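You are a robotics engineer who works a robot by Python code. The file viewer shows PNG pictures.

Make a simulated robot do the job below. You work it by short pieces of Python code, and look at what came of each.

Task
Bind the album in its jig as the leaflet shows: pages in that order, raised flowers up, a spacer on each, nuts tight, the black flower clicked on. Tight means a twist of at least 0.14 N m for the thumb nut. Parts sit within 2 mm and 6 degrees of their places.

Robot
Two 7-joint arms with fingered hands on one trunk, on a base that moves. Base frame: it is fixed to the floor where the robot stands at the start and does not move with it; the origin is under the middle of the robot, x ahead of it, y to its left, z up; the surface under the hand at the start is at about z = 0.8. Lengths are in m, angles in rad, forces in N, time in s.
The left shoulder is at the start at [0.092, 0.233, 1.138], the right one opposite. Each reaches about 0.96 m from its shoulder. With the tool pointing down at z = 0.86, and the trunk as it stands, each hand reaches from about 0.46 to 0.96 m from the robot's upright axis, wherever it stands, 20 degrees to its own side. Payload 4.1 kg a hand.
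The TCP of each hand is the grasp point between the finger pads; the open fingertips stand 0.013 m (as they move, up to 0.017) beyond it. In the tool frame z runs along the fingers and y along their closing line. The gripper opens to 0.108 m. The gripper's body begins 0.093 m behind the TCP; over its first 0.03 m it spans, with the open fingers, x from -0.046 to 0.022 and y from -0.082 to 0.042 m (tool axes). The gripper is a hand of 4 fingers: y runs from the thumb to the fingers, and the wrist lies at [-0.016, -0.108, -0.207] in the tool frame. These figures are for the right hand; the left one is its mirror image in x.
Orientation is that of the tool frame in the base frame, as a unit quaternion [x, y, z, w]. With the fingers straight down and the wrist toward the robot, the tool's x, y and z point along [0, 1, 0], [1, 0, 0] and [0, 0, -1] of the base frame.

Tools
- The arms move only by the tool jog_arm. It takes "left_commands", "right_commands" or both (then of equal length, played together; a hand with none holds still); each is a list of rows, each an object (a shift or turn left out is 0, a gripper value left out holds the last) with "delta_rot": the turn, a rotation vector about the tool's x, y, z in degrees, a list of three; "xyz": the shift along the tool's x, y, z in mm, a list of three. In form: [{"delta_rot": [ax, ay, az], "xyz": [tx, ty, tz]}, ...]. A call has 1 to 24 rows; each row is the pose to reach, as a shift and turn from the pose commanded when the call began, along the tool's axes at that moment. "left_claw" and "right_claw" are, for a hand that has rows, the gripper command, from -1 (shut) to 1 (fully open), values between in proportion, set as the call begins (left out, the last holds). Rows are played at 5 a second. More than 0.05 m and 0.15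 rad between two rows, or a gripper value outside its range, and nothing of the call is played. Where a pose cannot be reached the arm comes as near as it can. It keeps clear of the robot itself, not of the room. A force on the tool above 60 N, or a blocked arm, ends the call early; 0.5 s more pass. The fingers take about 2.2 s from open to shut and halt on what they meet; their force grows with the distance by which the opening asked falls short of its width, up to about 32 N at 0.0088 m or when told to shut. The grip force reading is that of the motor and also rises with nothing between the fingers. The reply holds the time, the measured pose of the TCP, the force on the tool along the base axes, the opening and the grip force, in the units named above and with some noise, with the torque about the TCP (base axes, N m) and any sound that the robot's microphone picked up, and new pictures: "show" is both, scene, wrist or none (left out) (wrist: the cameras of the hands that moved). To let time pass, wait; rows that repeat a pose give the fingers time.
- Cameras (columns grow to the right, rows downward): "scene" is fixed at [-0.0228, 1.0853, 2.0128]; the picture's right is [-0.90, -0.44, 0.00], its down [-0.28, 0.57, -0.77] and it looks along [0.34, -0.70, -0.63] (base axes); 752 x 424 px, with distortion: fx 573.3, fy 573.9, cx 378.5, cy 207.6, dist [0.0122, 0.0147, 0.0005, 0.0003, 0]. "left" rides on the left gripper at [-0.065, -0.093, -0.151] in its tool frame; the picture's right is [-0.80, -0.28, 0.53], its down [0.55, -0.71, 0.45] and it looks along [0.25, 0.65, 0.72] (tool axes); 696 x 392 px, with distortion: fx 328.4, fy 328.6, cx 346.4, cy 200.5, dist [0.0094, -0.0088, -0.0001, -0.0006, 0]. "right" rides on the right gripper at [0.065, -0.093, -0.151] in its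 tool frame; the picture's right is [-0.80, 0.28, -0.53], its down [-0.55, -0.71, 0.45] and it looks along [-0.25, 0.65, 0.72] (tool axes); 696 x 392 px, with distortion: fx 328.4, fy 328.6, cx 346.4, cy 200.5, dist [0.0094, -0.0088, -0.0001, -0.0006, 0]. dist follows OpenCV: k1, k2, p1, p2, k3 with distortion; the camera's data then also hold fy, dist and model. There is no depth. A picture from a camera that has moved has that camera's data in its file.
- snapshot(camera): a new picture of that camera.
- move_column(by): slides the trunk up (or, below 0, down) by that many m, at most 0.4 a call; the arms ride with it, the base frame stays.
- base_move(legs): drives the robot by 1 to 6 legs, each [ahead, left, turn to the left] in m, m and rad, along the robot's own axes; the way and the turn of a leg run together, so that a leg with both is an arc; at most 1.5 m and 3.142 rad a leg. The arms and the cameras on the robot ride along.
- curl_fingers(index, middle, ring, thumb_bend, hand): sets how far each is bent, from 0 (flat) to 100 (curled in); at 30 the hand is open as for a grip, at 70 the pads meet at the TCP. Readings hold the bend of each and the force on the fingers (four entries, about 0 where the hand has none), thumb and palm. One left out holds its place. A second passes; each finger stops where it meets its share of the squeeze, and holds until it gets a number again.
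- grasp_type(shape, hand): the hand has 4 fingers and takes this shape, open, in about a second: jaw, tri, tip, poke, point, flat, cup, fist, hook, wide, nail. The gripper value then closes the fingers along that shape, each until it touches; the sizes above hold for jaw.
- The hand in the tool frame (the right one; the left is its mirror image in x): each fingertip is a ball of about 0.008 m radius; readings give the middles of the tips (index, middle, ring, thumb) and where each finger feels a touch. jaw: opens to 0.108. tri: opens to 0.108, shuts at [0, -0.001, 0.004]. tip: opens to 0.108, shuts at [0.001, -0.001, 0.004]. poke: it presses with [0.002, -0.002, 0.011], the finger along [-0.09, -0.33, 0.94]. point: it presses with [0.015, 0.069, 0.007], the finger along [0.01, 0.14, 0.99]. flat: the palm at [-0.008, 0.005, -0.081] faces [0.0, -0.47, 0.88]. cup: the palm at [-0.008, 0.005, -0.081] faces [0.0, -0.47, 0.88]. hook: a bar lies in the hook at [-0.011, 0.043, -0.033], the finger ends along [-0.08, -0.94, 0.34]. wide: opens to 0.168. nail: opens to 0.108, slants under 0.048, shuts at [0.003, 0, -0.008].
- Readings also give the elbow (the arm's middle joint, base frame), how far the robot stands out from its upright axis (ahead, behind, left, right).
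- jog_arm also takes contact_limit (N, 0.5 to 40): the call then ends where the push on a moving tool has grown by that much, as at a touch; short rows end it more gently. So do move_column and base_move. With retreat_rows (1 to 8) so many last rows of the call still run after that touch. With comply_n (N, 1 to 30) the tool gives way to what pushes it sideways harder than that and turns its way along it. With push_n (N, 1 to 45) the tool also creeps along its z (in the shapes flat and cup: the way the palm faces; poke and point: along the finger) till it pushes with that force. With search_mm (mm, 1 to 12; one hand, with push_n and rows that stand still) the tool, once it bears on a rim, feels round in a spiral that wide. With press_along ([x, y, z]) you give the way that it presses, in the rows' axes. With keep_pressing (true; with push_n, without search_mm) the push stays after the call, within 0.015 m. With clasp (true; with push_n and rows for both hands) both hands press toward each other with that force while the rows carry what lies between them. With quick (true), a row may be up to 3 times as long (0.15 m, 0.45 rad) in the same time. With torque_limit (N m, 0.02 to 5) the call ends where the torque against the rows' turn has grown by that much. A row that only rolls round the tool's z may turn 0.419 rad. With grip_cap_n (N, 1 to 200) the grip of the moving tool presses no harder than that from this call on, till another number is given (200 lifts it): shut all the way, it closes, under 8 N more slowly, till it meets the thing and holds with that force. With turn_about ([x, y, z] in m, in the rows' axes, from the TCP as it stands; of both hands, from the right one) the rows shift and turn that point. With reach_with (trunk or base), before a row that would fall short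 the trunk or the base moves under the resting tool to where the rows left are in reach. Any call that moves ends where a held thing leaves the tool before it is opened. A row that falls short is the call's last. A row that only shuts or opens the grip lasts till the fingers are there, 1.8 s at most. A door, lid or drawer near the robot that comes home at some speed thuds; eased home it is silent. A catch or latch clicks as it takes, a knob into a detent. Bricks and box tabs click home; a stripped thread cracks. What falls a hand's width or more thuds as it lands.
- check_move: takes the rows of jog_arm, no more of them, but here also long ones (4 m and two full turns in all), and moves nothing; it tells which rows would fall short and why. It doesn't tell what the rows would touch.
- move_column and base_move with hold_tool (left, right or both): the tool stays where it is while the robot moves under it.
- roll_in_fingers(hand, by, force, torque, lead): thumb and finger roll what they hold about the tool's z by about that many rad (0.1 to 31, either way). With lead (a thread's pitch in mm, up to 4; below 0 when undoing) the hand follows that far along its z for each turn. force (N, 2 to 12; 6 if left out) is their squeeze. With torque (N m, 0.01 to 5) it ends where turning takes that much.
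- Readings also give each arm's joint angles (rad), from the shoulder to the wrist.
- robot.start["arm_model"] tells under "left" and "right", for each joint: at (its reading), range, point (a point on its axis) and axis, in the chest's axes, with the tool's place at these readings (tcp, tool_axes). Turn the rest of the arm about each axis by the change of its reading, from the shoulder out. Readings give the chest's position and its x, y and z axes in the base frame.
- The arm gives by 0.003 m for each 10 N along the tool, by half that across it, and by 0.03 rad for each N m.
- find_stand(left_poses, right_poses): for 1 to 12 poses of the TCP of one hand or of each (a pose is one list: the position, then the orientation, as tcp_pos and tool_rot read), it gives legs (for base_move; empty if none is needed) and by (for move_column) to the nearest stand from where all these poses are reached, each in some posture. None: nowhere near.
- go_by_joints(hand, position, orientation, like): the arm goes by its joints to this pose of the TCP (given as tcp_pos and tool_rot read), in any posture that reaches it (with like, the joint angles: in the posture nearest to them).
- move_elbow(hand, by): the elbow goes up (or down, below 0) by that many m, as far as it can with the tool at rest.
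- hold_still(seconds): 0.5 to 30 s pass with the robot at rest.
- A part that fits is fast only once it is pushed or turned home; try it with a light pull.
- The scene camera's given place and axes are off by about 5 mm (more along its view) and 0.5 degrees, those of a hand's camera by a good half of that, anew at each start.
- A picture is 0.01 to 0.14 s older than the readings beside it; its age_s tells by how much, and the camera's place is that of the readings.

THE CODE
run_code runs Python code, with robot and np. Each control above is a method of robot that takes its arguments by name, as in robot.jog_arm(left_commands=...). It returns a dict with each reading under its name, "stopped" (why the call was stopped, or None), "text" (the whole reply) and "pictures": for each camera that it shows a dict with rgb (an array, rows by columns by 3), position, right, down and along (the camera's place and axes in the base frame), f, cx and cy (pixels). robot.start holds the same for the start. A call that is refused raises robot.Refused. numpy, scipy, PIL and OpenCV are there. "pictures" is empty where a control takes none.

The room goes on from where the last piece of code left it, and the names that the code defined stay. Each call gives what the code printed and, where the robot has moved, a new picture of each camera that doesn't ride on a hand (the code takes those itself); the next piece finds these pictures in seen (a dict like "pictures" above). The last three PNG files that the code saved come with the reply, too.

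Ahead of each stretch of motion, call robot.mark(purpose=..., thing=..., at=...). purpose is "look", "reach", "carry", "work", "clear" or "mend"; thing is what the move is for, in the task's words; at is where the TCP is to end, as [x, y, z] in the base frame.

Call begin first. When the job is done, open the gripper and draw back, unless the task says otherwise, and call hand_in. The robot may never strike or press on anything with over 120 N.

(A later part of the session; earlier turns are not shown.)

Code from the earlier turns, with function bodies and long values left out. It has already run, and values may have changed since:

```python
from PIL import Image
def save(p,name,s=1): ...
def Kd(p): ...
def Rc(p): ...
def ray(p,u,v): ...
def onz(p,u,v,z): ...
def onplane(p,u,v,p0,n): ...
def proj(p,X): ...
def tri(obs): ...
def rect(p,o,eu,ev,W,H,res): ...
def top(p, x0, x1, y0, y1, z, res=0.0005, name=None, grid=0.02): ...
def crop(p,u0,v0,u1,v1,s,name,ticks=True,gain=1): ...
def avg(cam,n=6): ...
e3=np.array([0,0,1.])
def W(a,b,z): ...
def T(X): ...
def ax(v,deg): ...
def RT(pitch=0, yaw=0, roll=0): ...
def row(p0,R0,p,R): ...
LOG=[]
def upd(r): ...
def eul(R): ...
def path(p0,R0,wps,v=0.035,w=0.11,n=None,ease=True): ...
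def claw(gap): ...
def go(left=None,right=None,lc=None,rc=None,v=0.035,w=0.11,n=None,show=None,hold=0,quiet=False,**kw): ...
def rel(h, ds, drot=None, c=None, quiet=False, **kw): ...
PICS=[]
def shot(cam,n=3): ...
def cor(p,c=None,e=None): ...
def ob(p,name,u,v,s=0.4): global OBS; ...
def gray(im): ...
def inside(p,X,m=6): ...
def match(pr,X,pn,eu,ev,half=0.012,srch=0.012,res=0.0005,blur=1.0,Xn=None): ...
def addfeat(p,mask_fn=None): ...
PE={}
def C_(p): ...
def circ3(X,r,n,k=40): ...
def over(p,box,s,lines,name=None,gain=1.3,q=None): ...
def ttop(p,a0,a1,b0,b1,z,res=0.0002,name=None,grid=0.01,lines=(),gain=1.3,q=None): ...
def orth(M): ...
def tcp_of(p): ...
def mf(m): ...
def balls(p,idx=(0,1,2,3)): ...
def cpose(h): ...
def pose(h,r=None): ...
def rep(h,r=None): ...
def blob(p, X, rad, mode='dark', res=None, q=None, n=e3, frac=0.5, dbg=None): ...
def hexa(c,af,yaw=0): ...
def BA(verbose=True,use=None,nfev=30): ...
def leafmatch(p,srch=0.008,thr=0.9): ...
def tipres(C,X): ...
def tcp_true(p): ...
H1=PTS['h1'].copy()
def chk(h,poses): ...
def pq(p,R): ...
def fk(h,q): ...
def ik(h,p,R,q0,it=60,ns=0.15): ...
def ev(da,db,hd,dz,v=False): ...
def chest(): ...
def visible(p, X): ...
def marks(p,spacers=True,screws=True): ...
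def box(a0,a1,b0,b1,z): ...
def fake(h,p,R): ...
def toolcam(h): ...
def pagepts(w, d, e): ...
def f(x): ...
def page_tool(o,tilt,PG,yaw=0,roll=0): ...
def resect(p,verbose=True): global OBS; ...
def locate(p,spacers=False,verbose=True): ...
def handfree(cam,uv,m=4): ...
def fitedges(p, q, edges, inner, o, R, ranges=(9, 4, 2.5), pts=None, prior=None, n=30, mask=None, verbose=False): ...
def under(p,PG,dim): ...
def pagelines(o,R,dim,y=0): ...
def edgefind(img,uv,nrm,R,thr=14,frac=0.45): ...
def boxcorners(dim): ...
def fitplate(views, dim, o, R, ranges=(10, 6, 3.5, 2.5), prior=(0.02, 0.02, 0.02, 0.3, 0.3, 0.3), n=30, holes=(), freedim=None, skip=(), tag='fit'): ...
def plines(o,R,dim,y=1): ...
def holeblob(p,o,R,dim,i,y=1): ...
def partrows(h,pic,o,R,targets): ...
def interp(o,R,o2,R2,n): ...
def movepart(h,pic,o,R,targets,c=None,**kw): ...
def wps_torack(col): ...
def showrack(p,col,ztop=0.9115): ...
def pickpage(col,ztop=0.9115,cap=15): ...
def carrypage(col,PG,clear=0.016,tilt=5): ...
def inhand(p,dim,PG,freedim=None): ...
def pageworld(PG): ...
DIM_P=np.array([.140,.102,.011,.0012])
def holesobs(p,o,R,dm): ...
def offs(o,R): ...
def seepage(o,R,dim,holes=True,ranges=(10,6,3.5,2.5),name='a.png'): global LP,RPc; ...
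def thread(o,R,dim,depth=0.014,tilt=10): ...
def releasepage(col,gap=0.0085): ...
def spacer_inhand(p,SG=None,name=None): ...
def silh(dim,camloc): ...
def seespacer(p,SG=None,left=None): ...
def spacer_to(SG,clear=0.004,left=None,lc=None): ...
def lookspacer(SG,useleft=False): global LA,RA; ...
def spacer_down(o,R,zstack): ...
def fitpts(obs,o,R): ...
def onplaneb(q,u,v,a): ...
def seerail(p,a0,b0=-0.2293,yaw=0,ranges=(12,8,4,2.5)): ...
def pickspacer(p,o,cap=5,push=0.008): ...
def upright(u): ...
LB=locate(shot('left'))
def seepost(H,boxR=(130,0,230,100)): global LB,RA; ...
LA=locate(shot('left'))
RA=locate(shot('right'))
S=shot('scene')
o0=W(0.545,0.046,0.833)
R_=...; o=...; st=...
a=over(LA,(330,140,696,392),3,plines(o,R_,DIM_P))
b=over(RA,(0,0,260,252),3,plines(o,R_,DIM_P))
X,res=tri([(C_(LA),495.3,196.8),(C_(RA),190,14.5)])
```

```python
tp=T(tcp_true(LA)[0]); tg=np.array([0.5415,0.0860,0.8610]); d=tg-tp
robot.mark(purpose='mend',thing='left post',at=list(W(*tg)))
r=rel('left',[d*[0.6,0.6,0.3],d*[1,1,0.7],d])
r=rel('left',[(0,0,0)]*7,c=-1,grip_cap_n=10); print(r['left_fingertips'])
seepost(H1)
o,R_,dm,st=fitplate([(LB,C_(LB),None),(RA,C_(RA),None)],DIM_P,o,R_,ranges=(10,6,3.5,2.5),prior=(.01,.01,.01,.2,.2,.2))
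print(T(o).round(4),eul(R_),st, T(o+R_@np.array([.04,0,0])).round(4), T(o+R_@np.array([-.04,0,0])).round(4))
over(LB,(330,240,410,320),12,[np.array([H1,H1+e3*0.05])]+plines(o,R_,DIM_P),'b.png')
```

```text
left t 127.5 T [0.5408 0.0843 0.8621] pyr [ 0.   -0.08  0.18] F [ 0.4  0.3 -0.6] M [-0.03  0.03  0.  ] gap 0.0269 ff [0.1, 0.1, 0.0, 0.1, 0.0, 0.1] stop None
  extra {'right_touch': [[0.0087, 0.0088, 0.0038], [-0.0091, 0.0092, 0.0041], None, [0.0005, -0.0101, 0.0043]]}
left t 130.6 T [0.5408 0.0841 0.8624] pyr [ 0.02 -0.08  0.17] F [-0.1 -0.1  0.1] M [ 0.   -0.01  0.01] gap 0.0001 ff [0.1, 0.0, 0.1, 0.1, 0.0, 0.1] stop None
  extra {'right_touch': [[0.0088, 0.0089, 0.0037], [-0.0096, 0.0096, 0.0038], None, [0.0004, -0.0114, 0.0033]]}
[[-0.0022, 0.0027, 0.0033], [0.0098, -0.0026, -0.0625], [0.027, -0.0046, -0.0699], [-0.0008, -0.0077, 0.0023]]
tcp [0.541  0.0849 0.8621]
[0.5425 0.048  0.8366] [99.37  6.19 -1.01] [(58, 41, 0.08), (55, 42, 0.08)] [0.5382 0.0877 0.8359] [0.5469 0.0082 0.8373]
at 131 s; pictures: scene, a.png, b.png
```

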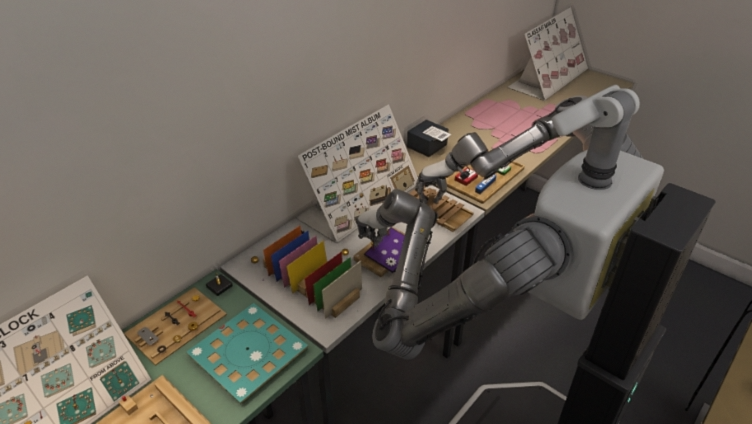

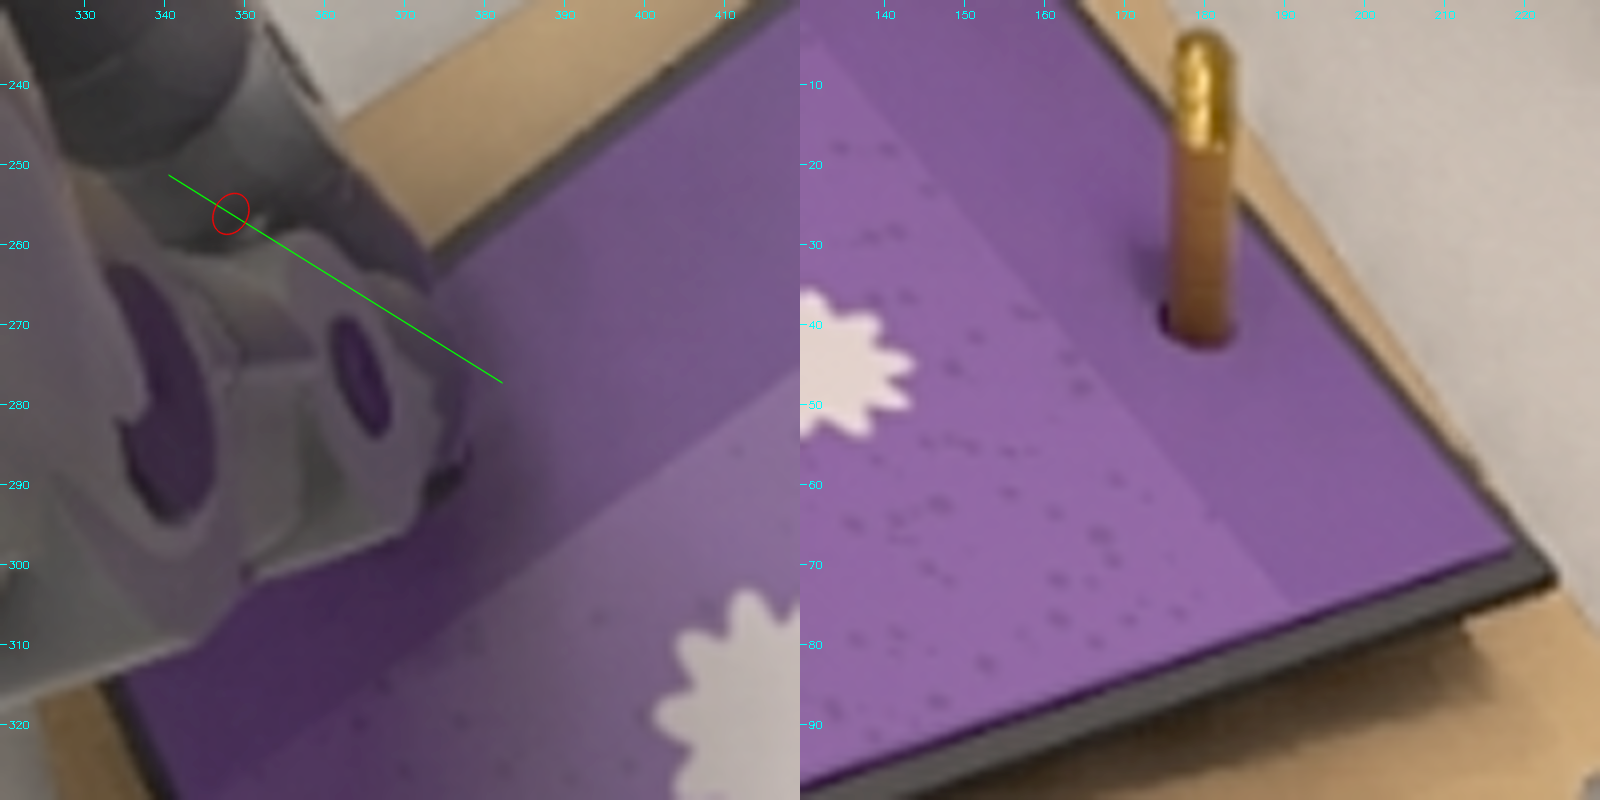

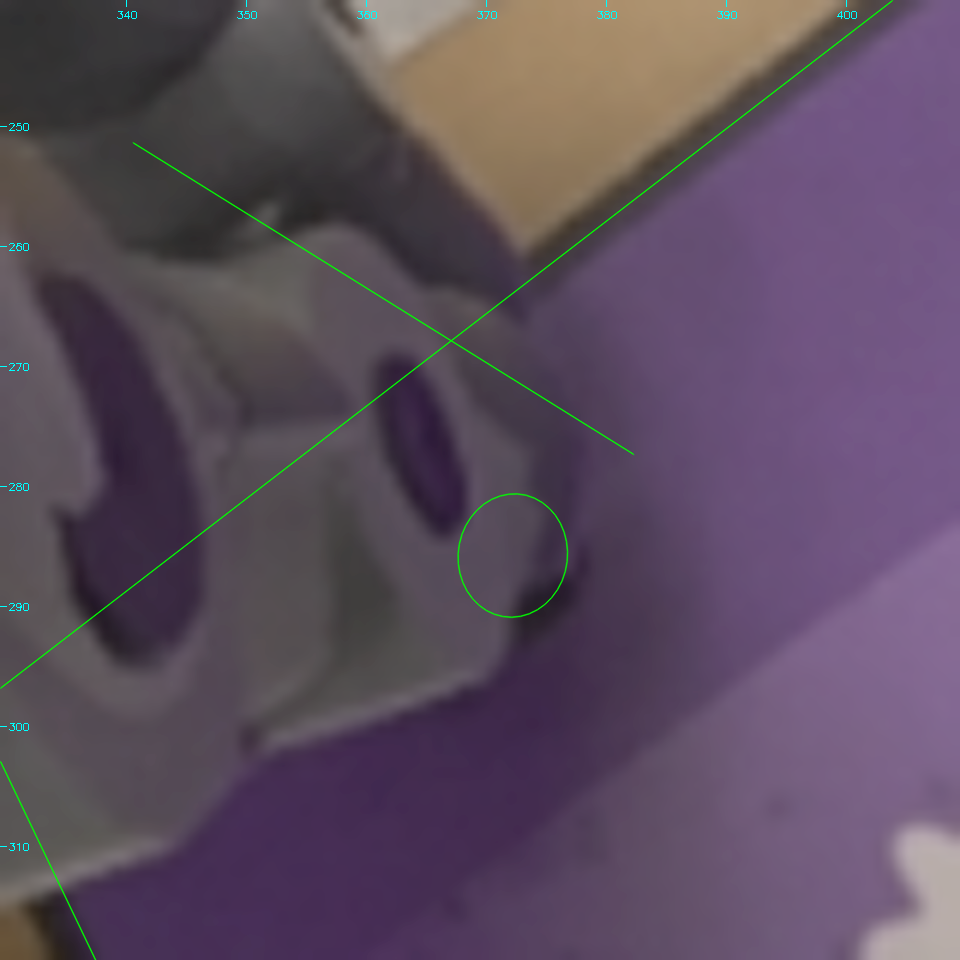

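```python
S=shot('scene',6)
save(LB,'a.png',2); save(RA,'b.png',2); crop(S,345,205,425,285,12,'c.png',gain=1.6)
```

```text
at 131 s; pictures: a.png, b.png, c.png
```

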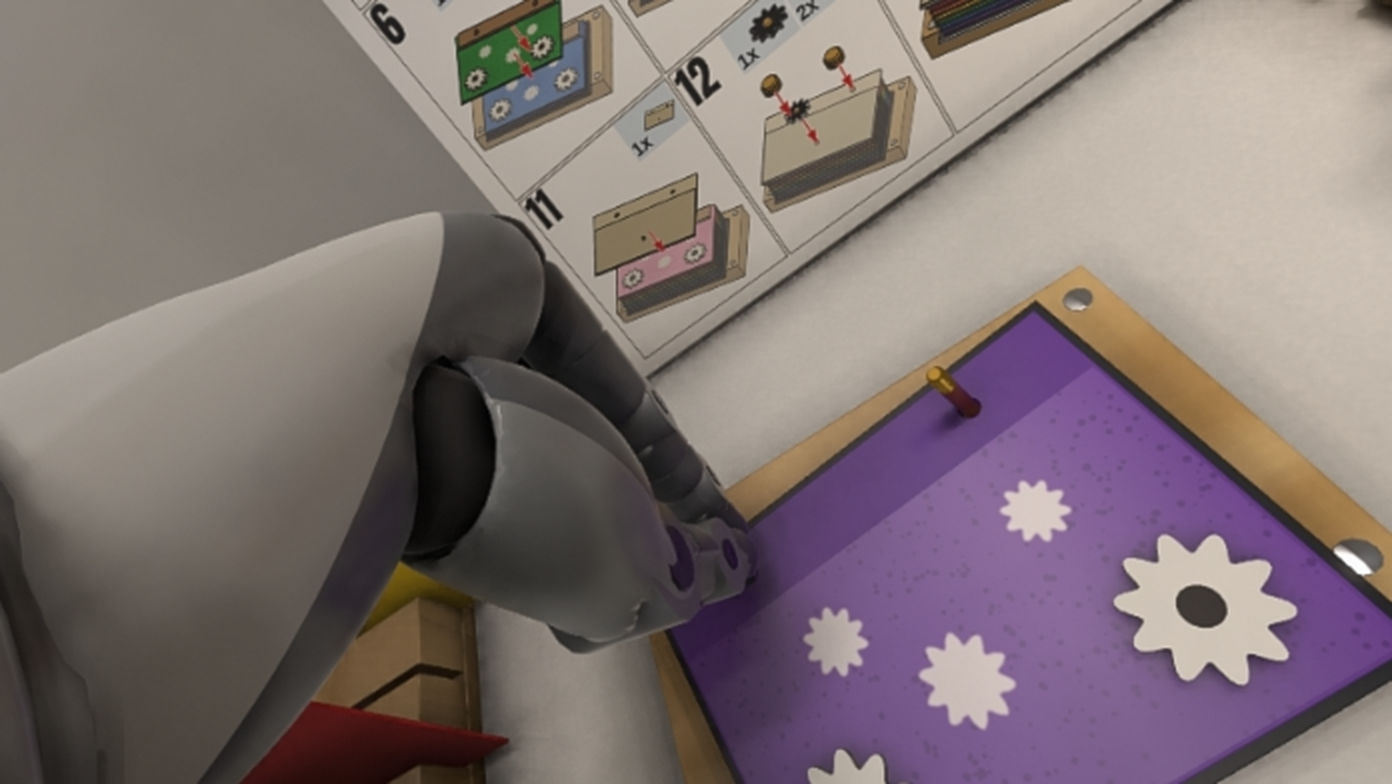

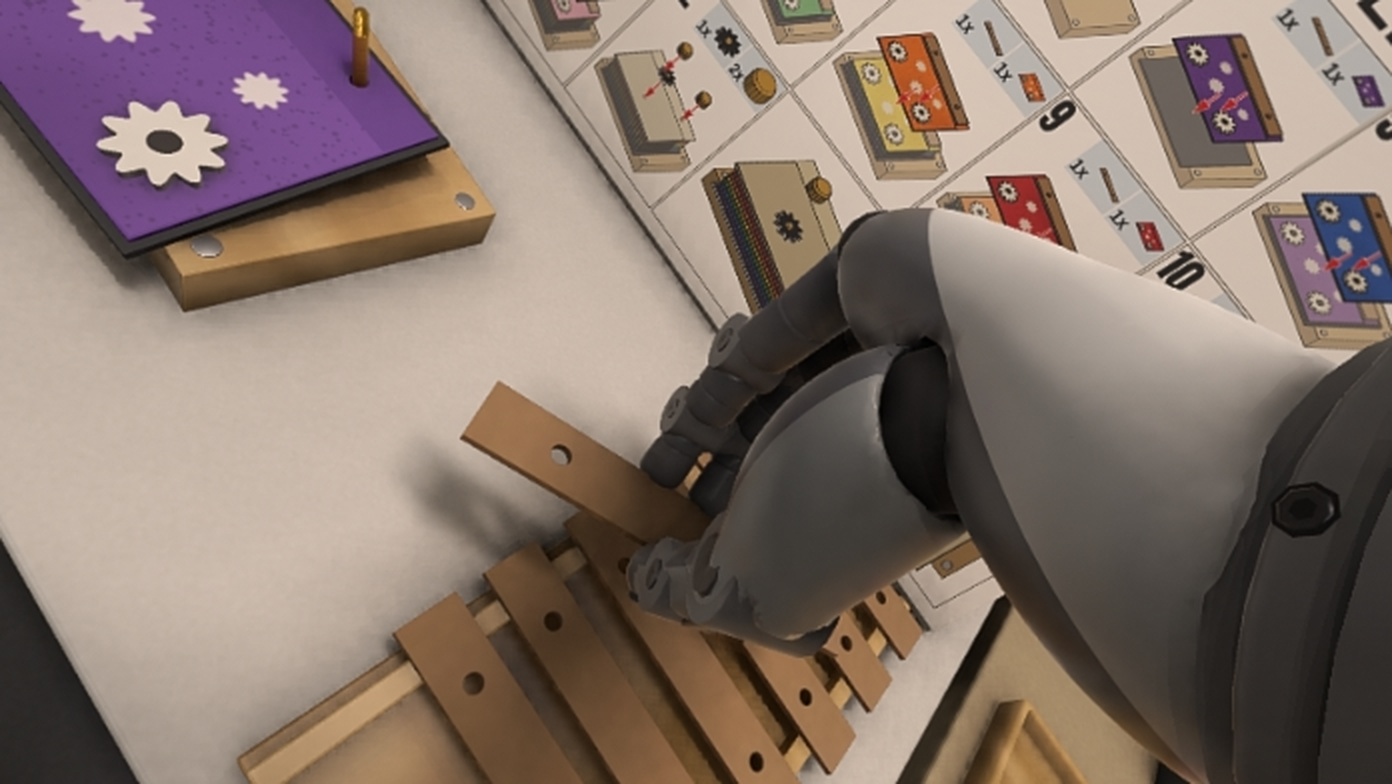

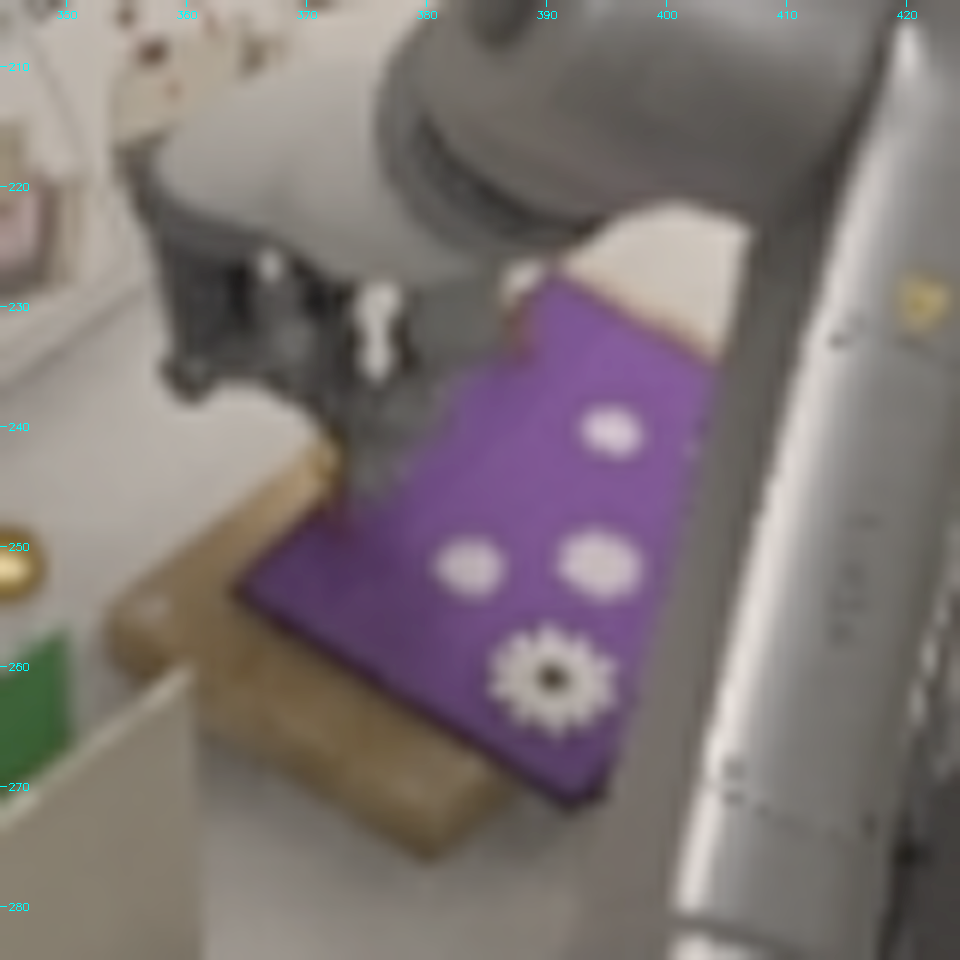

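```python
crop(LB,450,175,510,225,16,'a.png',gain=1.4)
X,res=tri([(C_(LB),467.3,186.5),(C_(RA),179.3,5.5)]); print(T(X).round(4),res)
for z in (0.866,0.871): print(T(onz(C_(S),371.3,242.5,z)).round(4))
print(proj(C_(S),[W(0.5382,0.0877,0.836),W(0.5469,0.0082,0.8373),X]))
print([ (p['id'],p['cam'],p['rd']['t']) for p in PICS[-30:]])
```

```text
[0.5445 0.0118 0.863 ] [array([0.3, 0.6]), array([ 0.5, -0.2])]
[0.5402 0.0945 0.866 ]
[0.5365 0.0987 0.871 ]
[[373.35519157 249.04489074]
 [388.21838717 234.26314231]
 [388.15953165 228.89635484]]
[(63, 'right', 94.2), (64, 'left', 94.2), (65, 'right', 94.2), (66, 'left', 94.2), (67, 'scene', 94.2), (68, 'right', 96.0), (69, 'left', 96.0), (70, 'right', 98.3), (71, 'left', 98.3), (72, 'right', 103.2), (73, 'right', 104.2), (74, 'right', 106.2), (75, 'right', 109.1), (76, 'right', 114.9), (77, 'left', 114.9), (78, 'left', 116.2), (79, 'left', 119.1), (80, 'right', 119.1), (81, 'left', 120.6), (82, 'right', 120.6), (83, 'left', 122.6), (84, 'right', 122.6), (85, 'left', 126.4), (86, 'right', 126.4), (87, 'left', 126.4), (88, 'right', 126.4), (89, 'scene', 126.4), (90, 'left', 130.6), (91, 'right', 130.6), (92, 'scene', 130.6)]
at 131 s; pictures: a.png
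```

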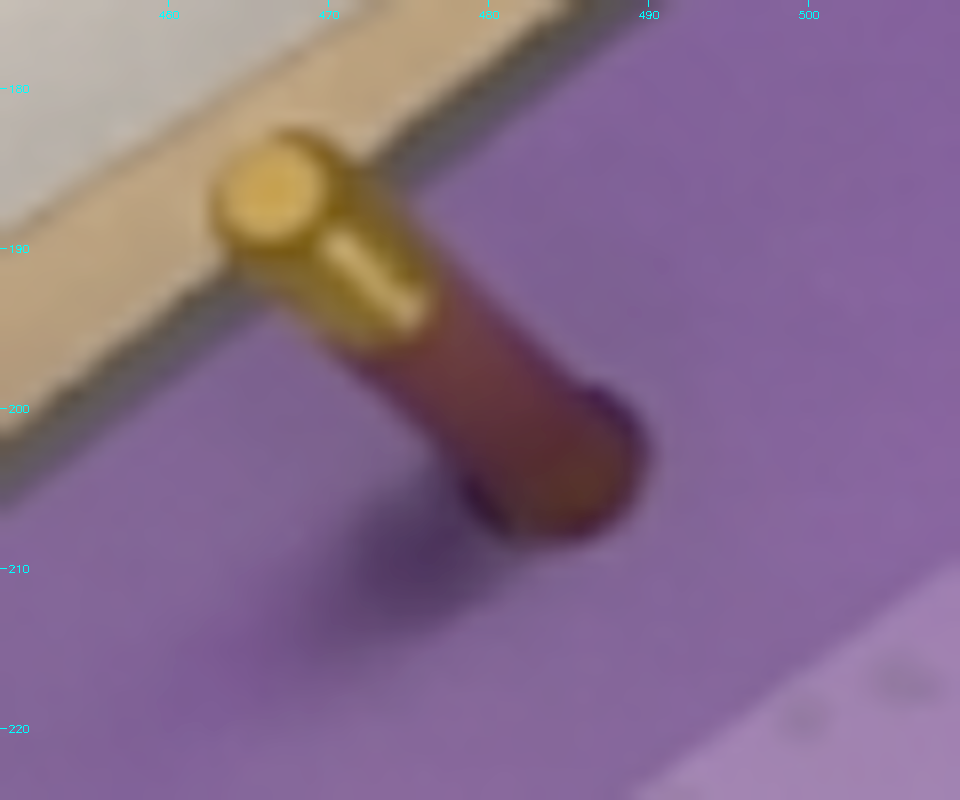

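```python
robot.mark(purpose='mend',thing='left post',at=list(W(0.541,0.085,0.862)))
r=rel('left',[(0,0,0)]*4,c=claw(0.027)); print(r['left_fingertips'])
seepost(H1); S=shot('scene',6)
o,R_,dm,st=fitplate([(LB,C_(LB),None),(RA,C_(RA),None)],DIM_P,o,R_,ranges=(12,8,6,3.5,2.5),prior=(.01,.01,.01,.2,.2,.2))
print(T(o).round(4),eul(R_),st, T(o+R_@np.array([.04,0,0])).round(4), T(o+R_@np.array([-.04,0,0])).round(4))
over(LB,(330,160,520,320),6,[np.array([H1,H1+e3*0.05])]+plines(o,R_,DIM_P),'b.png'); crop(S,345,205,425,285,12,'c.png',gain=1.6)
```

```text
left t 132.7 T [0.5407 0.0842 0.8623] pyr [ 0.02 -0.08  0.17] F [-0.   0.2  0.2] M [0.01 0.04 0.  ] gap 0.0272 ff [0.1, 0.0, 0.0, 0.1, 0.0, 0.1] stop None
  extra {'right_touch': [[0.0088, 0.0086, 0.0037], [-0.0096, 0.0086, 0.004], None, [0.0005, -0.0118, 0.0028]]}
[[0.0002, 0.021, 0.0042], [0.0092, -0.0033, -0.0508], [0.0266, -0.0082, -0.0602], [0.0006, -0.0212, 0.0024]]
tcp [0.541  0.085  0.8621]
[0.5421 0.0465 0.8336] [97.1   5.88 -0.75] [(69, 49, 0.22), (55, 34, 0.21)] [0.538  0.0862 0.8331] [0.5462 0.0067 0.8341]
at 133 s; pictures: scene, a.png, b.png, c.png
```

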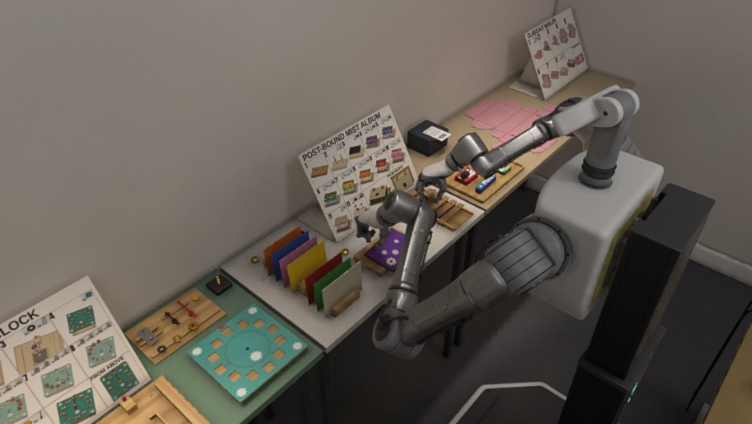

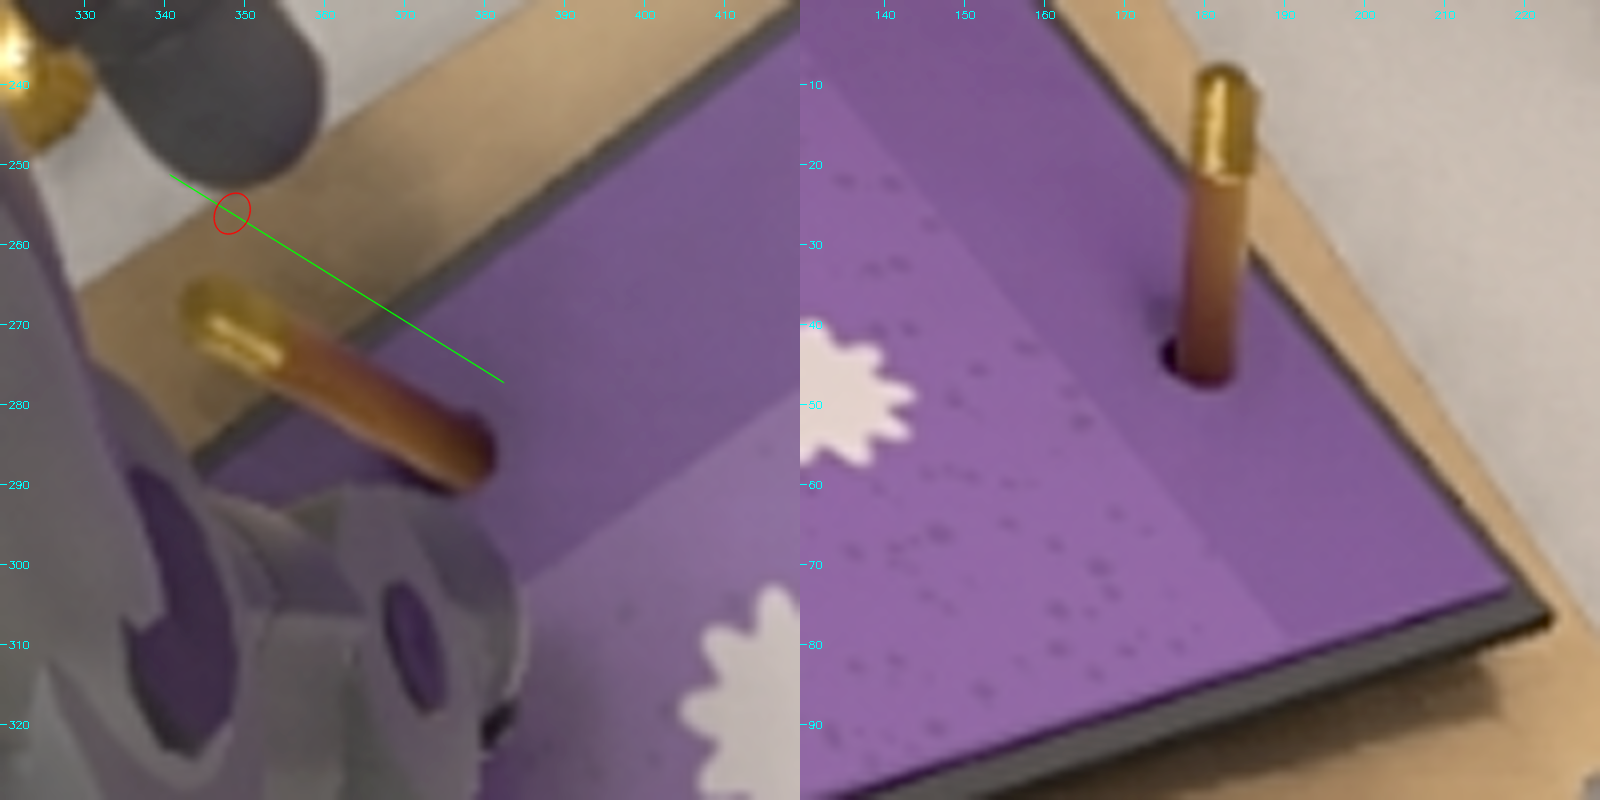

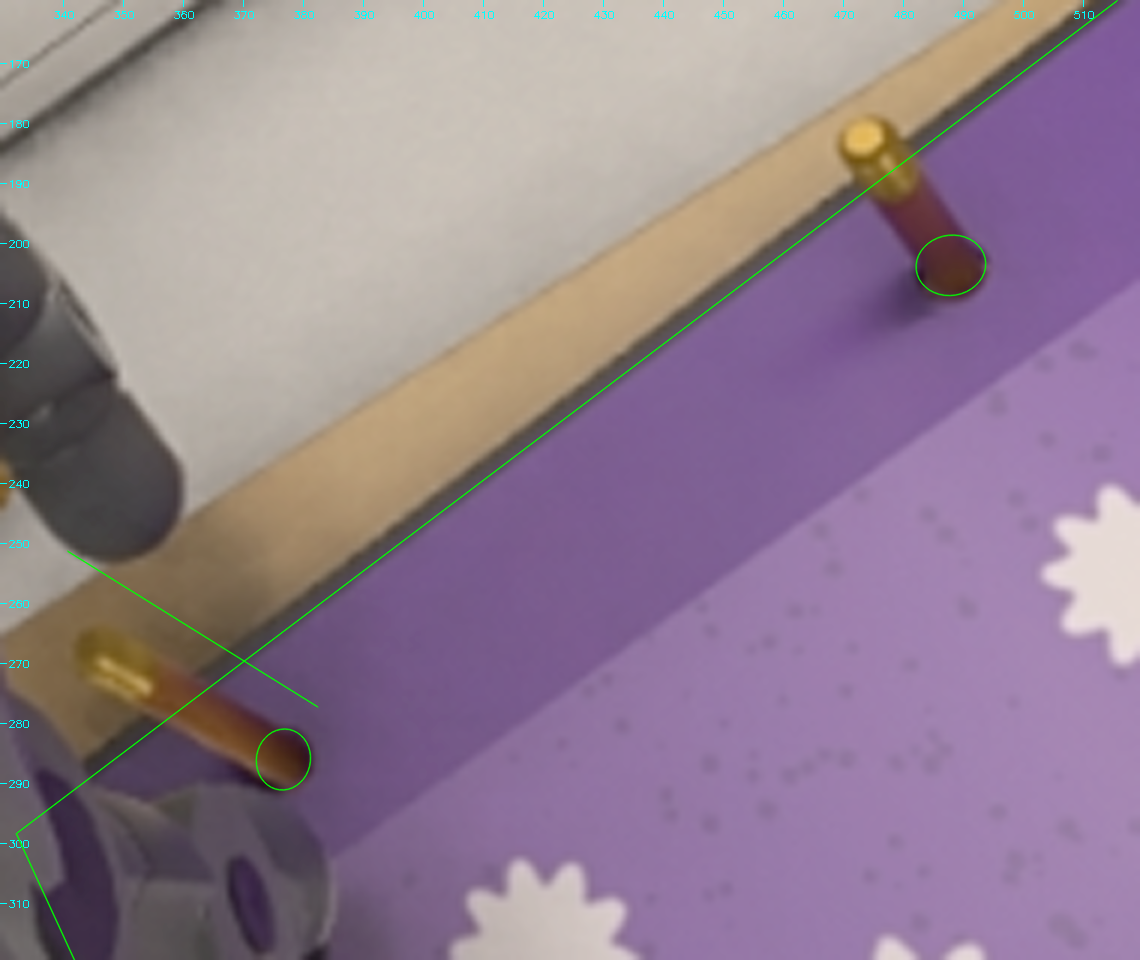

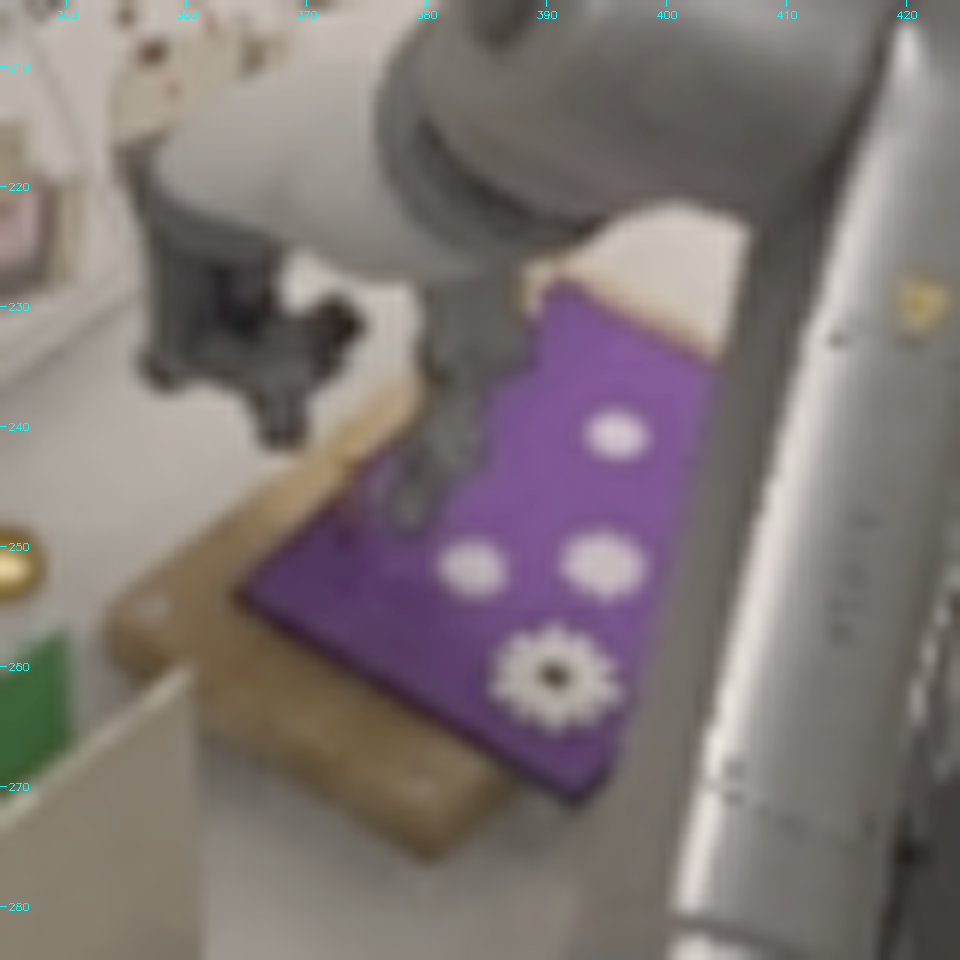

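```python
ims=[crop(PICS[i],320,230,410,320,7,None,gain=1.5) for i in (78,79,81)]+[crop(LB,320,230,410,320,7,None,gain=1.5)]
Image.fromarray(np.vstack([np.hstack(ims[:2]),np.hstack(ims[2:])])).save('a.png')
for i in (78,79,81,83): print(i,T(tcp_true(PICS[i])[0]).round(4),PICS[i]['rd']['left_fingertips'],PICS[i]['rd'].get('left_touch'), i in PE)
for z in (0.869,0.871,0.873): print(T(onz(C_(LB),346,268,z)).round(4))
print(T(onz(C_(LB),376.6,286.3,0.8337)).round(4))
X,res=tri([(C_(LB),473.6,182.5),(C_(RA),182.2,9.5)]); print(T(X).round(4),res)
```

```text
78 [0.548  0.0073 0.8594] [[0.0004, 0.0216, 0.0048], [0.0085, -0.0041, -0.0513], [0.0268, -0.0086, -0.0597], [0.0004, -0.0226, 0.0029]] None True
79 [0.5479 0.0073 0.8594] [[-0.0013, 0.0099, 0.0033], [0.0089, -0.0037, -0.0608], [0.0271, -0.0064, -0.0692], [-0.0012, -0.0076, 0.0027]] [[-0.0017, 0.0042, 0.0035], None, None, [-0.0016, -0.001, 0.0048]] True
81 [0.547  0.0082 0.8597] [[-0.0013, 0.0099, 0.0033], [0.0092, -0.0032, -0.0622], [0.0264, -0.0047, -0.0697], [-0.0005, -0.0069, 0.0035]] [[-0.0021, 0.0034, 0.004], None, None, [-0.0017, -0.0013, 0.0041]] True
83 [0.5477 0.0074 0.851 ] [[-0.001, 0.0096, 0.0039], [0.0087, -0.0031, -0.0632], [0.0265, -0.0034, -0.0705], [-0.0005, -0.0069, 0.0035]] [[-0.0021, 0.0043, 0.005], None, None, [-0.0013, -0.0007, 0.0032]] True
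[0.5382 0.0861 0.869 ]
[0.537  0.0852 0.871 ]
[0.5357 0.0843 0.873 ]
[0.538  0.0866 0.8337]
[0.5446 0.0084 0.8629] [array([0.3, 0.5]), array([ 0.4, -0.2])]
at 133 s; pictures: a.png
```

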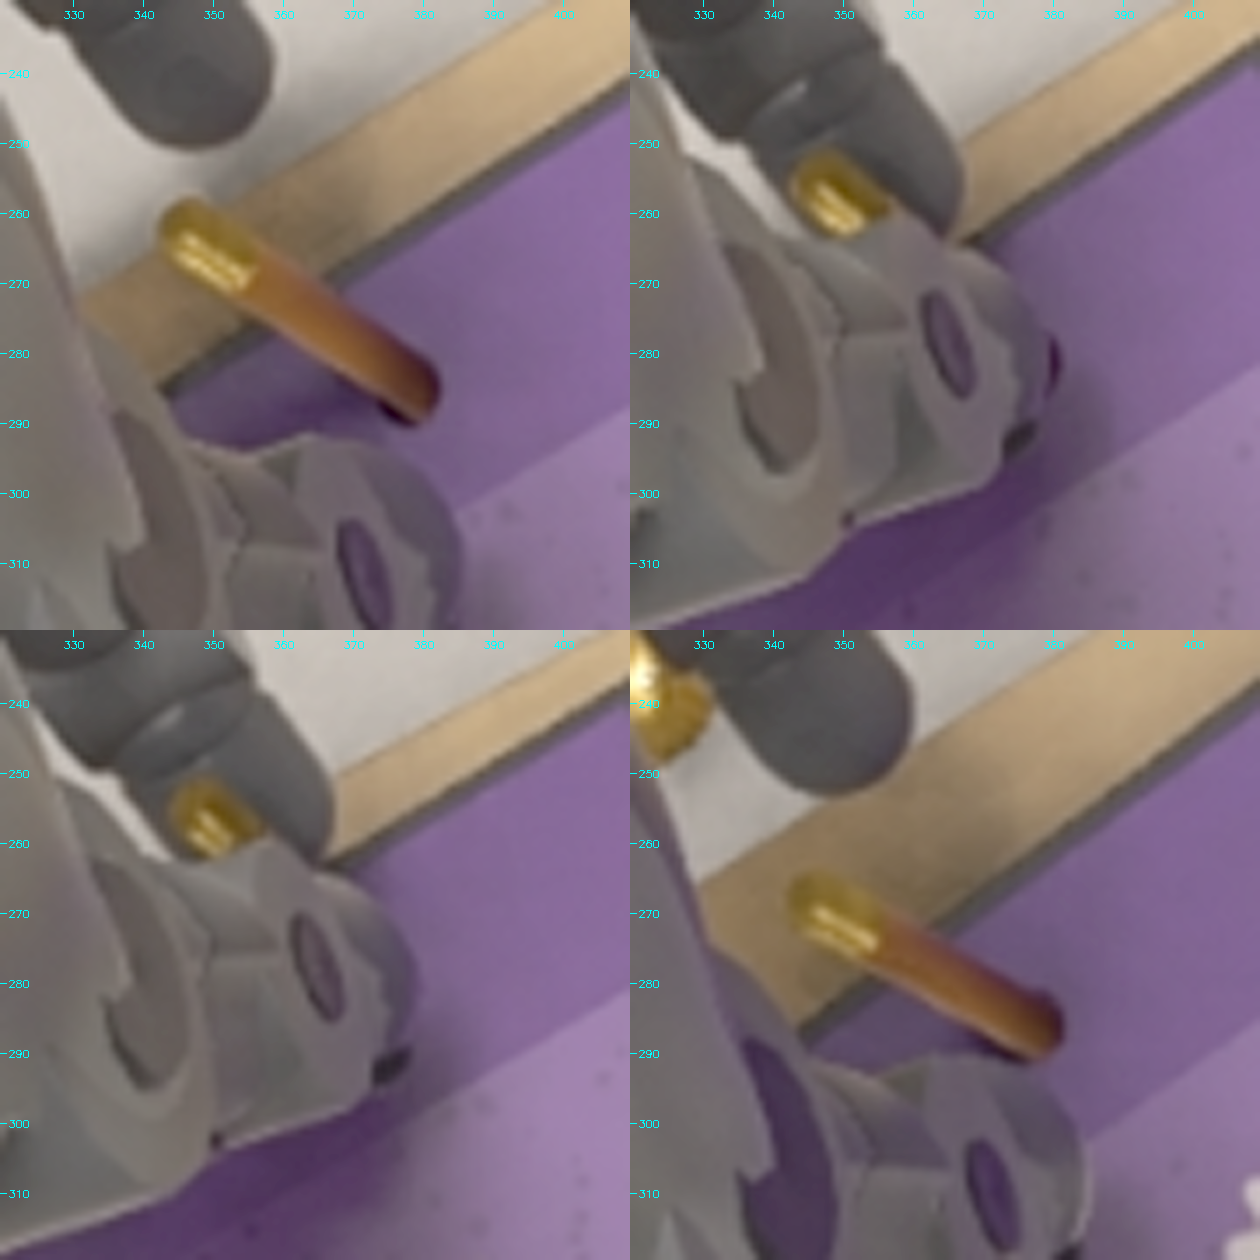

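```python
tp=T(tcp_true(LB)[0]); tg=np.array([0.5366,0.0882,0.8598]); d=tg-tp
robot.mark(purpose='mend',thing='left post',at=list(W(*tg)))
r=rel('left',[d*0.6,d,d],c=claw(0.018)); print(r['left_fingertips'])
LB=locate(shot('left'),verbose=False); print(T(tcp_true(LB)[0]).round(4))
for z in (0.869,0.871): print(T(onz(C_(LB),346,268,z)).round(4))
tp,tR=tcp_true(LB)
over(LB,(320,230,410,320),10,[np.array([tp+tR@np.array([-0.0017,0.0012,z]) for z in (-0.011,0.026)]),(np.array([W(0.5378,0.0863,0.869),W(0.538,0.0866,0.8337)]),(255,0,0))],'a.png')
```

```text
left t 133.8 T [0.5377 0.0891 0.8584] pyr [ 0.04 -0.    0.16] F [ 0.2 -0.3  0. ] M [ 0.01  0.01 -0.01] gap 0.0201 ff [0.0, 0.1, 0.0, 0.1, 0.0, 0.0] stop None
  extra {'right_touch': [[0.0091, 0.0086, 0.0051], [-0.0089, 0.0092, 0.0037], None, [-0.0004, -0.0114, 0.0031]]}
[[-0.0008, 0.015, 0.0037], [0.0093, -0.0041, -0.0517], [0.0266, -0.0082, -0.0602], [-0.0007, -0.0142, 0.0019]]
[0.5365 0.089  0.8589]
[0.5317 0.0887 0.869 ]
[0.5304 0.0878 0.871 ]
at 134 s; pictures: scene, a.png
```

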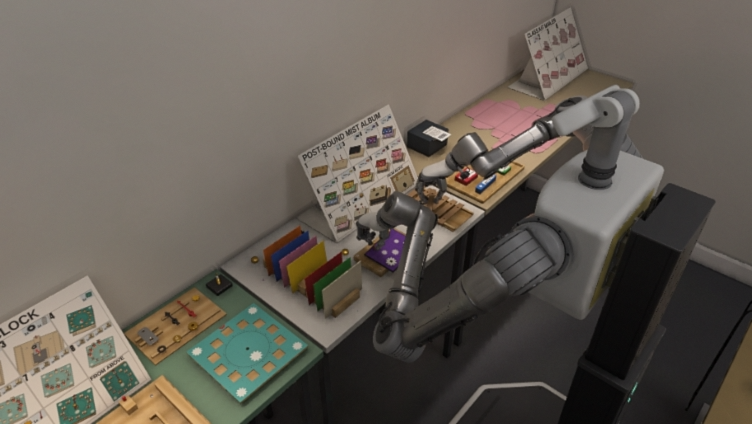

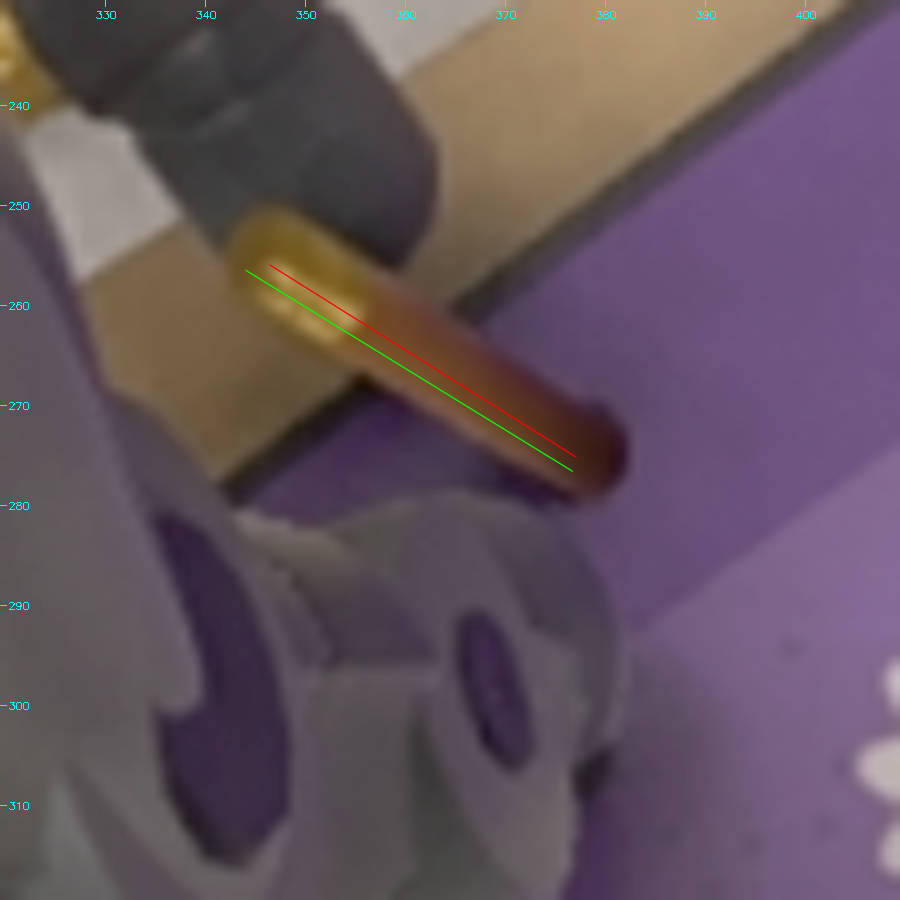

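```python
r=rel('left',[(0,0,0)]*7,c=-1,grip_cap_n=7); print(r['left_fingertips'],r.get('left_touch'))
seepost(H1)
o,R_,dm,st=fitplate([(LB,C_(LB),None),(RA,C_(RA),None)],DIM_P,o,R_,ranges=(10,6,3.5,2.5),prior=(.01,.01,.01,.2,.2,.2))
print(T(o).round(4),eul(R_),st, T(o+R_@np.array([.04,0,0])).round(4), T(o+R_@np.array([-.04,0,0])).round(4))
over(LB,(330,240,410,320),12,[np.array([H1,H1+e3*0.05])]+plines(o,R_,DIM_P),'b.png')
```

```text
left t 136.5 T [0.5377 0.0891 0.8584] pyr [ 0.03 -0.    0.16] F [ 0.1 -0.2  0.3] M [0.   0.   0.03] gap 0.0 ff [0.0, 0.0, 0.0, 0.0, 0.1, 0.0] stop None
  extra {'right_touch': [[0.0087, 0.0088, 0.0039], [-0.0092, 0.0083, 0.0039], None, [-0.0003, -0.0114, 0.0034]]}
[[-0.0016, 0.0032, 0.0039], [0.0093, -0.0041, -0.0517], [0.0266, -0.0082, -0.0602], [-0.0009, -0.0083, 0.0035]] None
tcp [0.5366 0.089  0.8589]
[0.5406 0.0423 0.8358] [98.94  7.47 -1.25] [(67, 40, 0.23), (57, 43, 0.09)] [0.5354 0.082  0.8349] [0.5458 0.0027 0.8367]
at 138 s; pictures: scene, a.png, b.png
```

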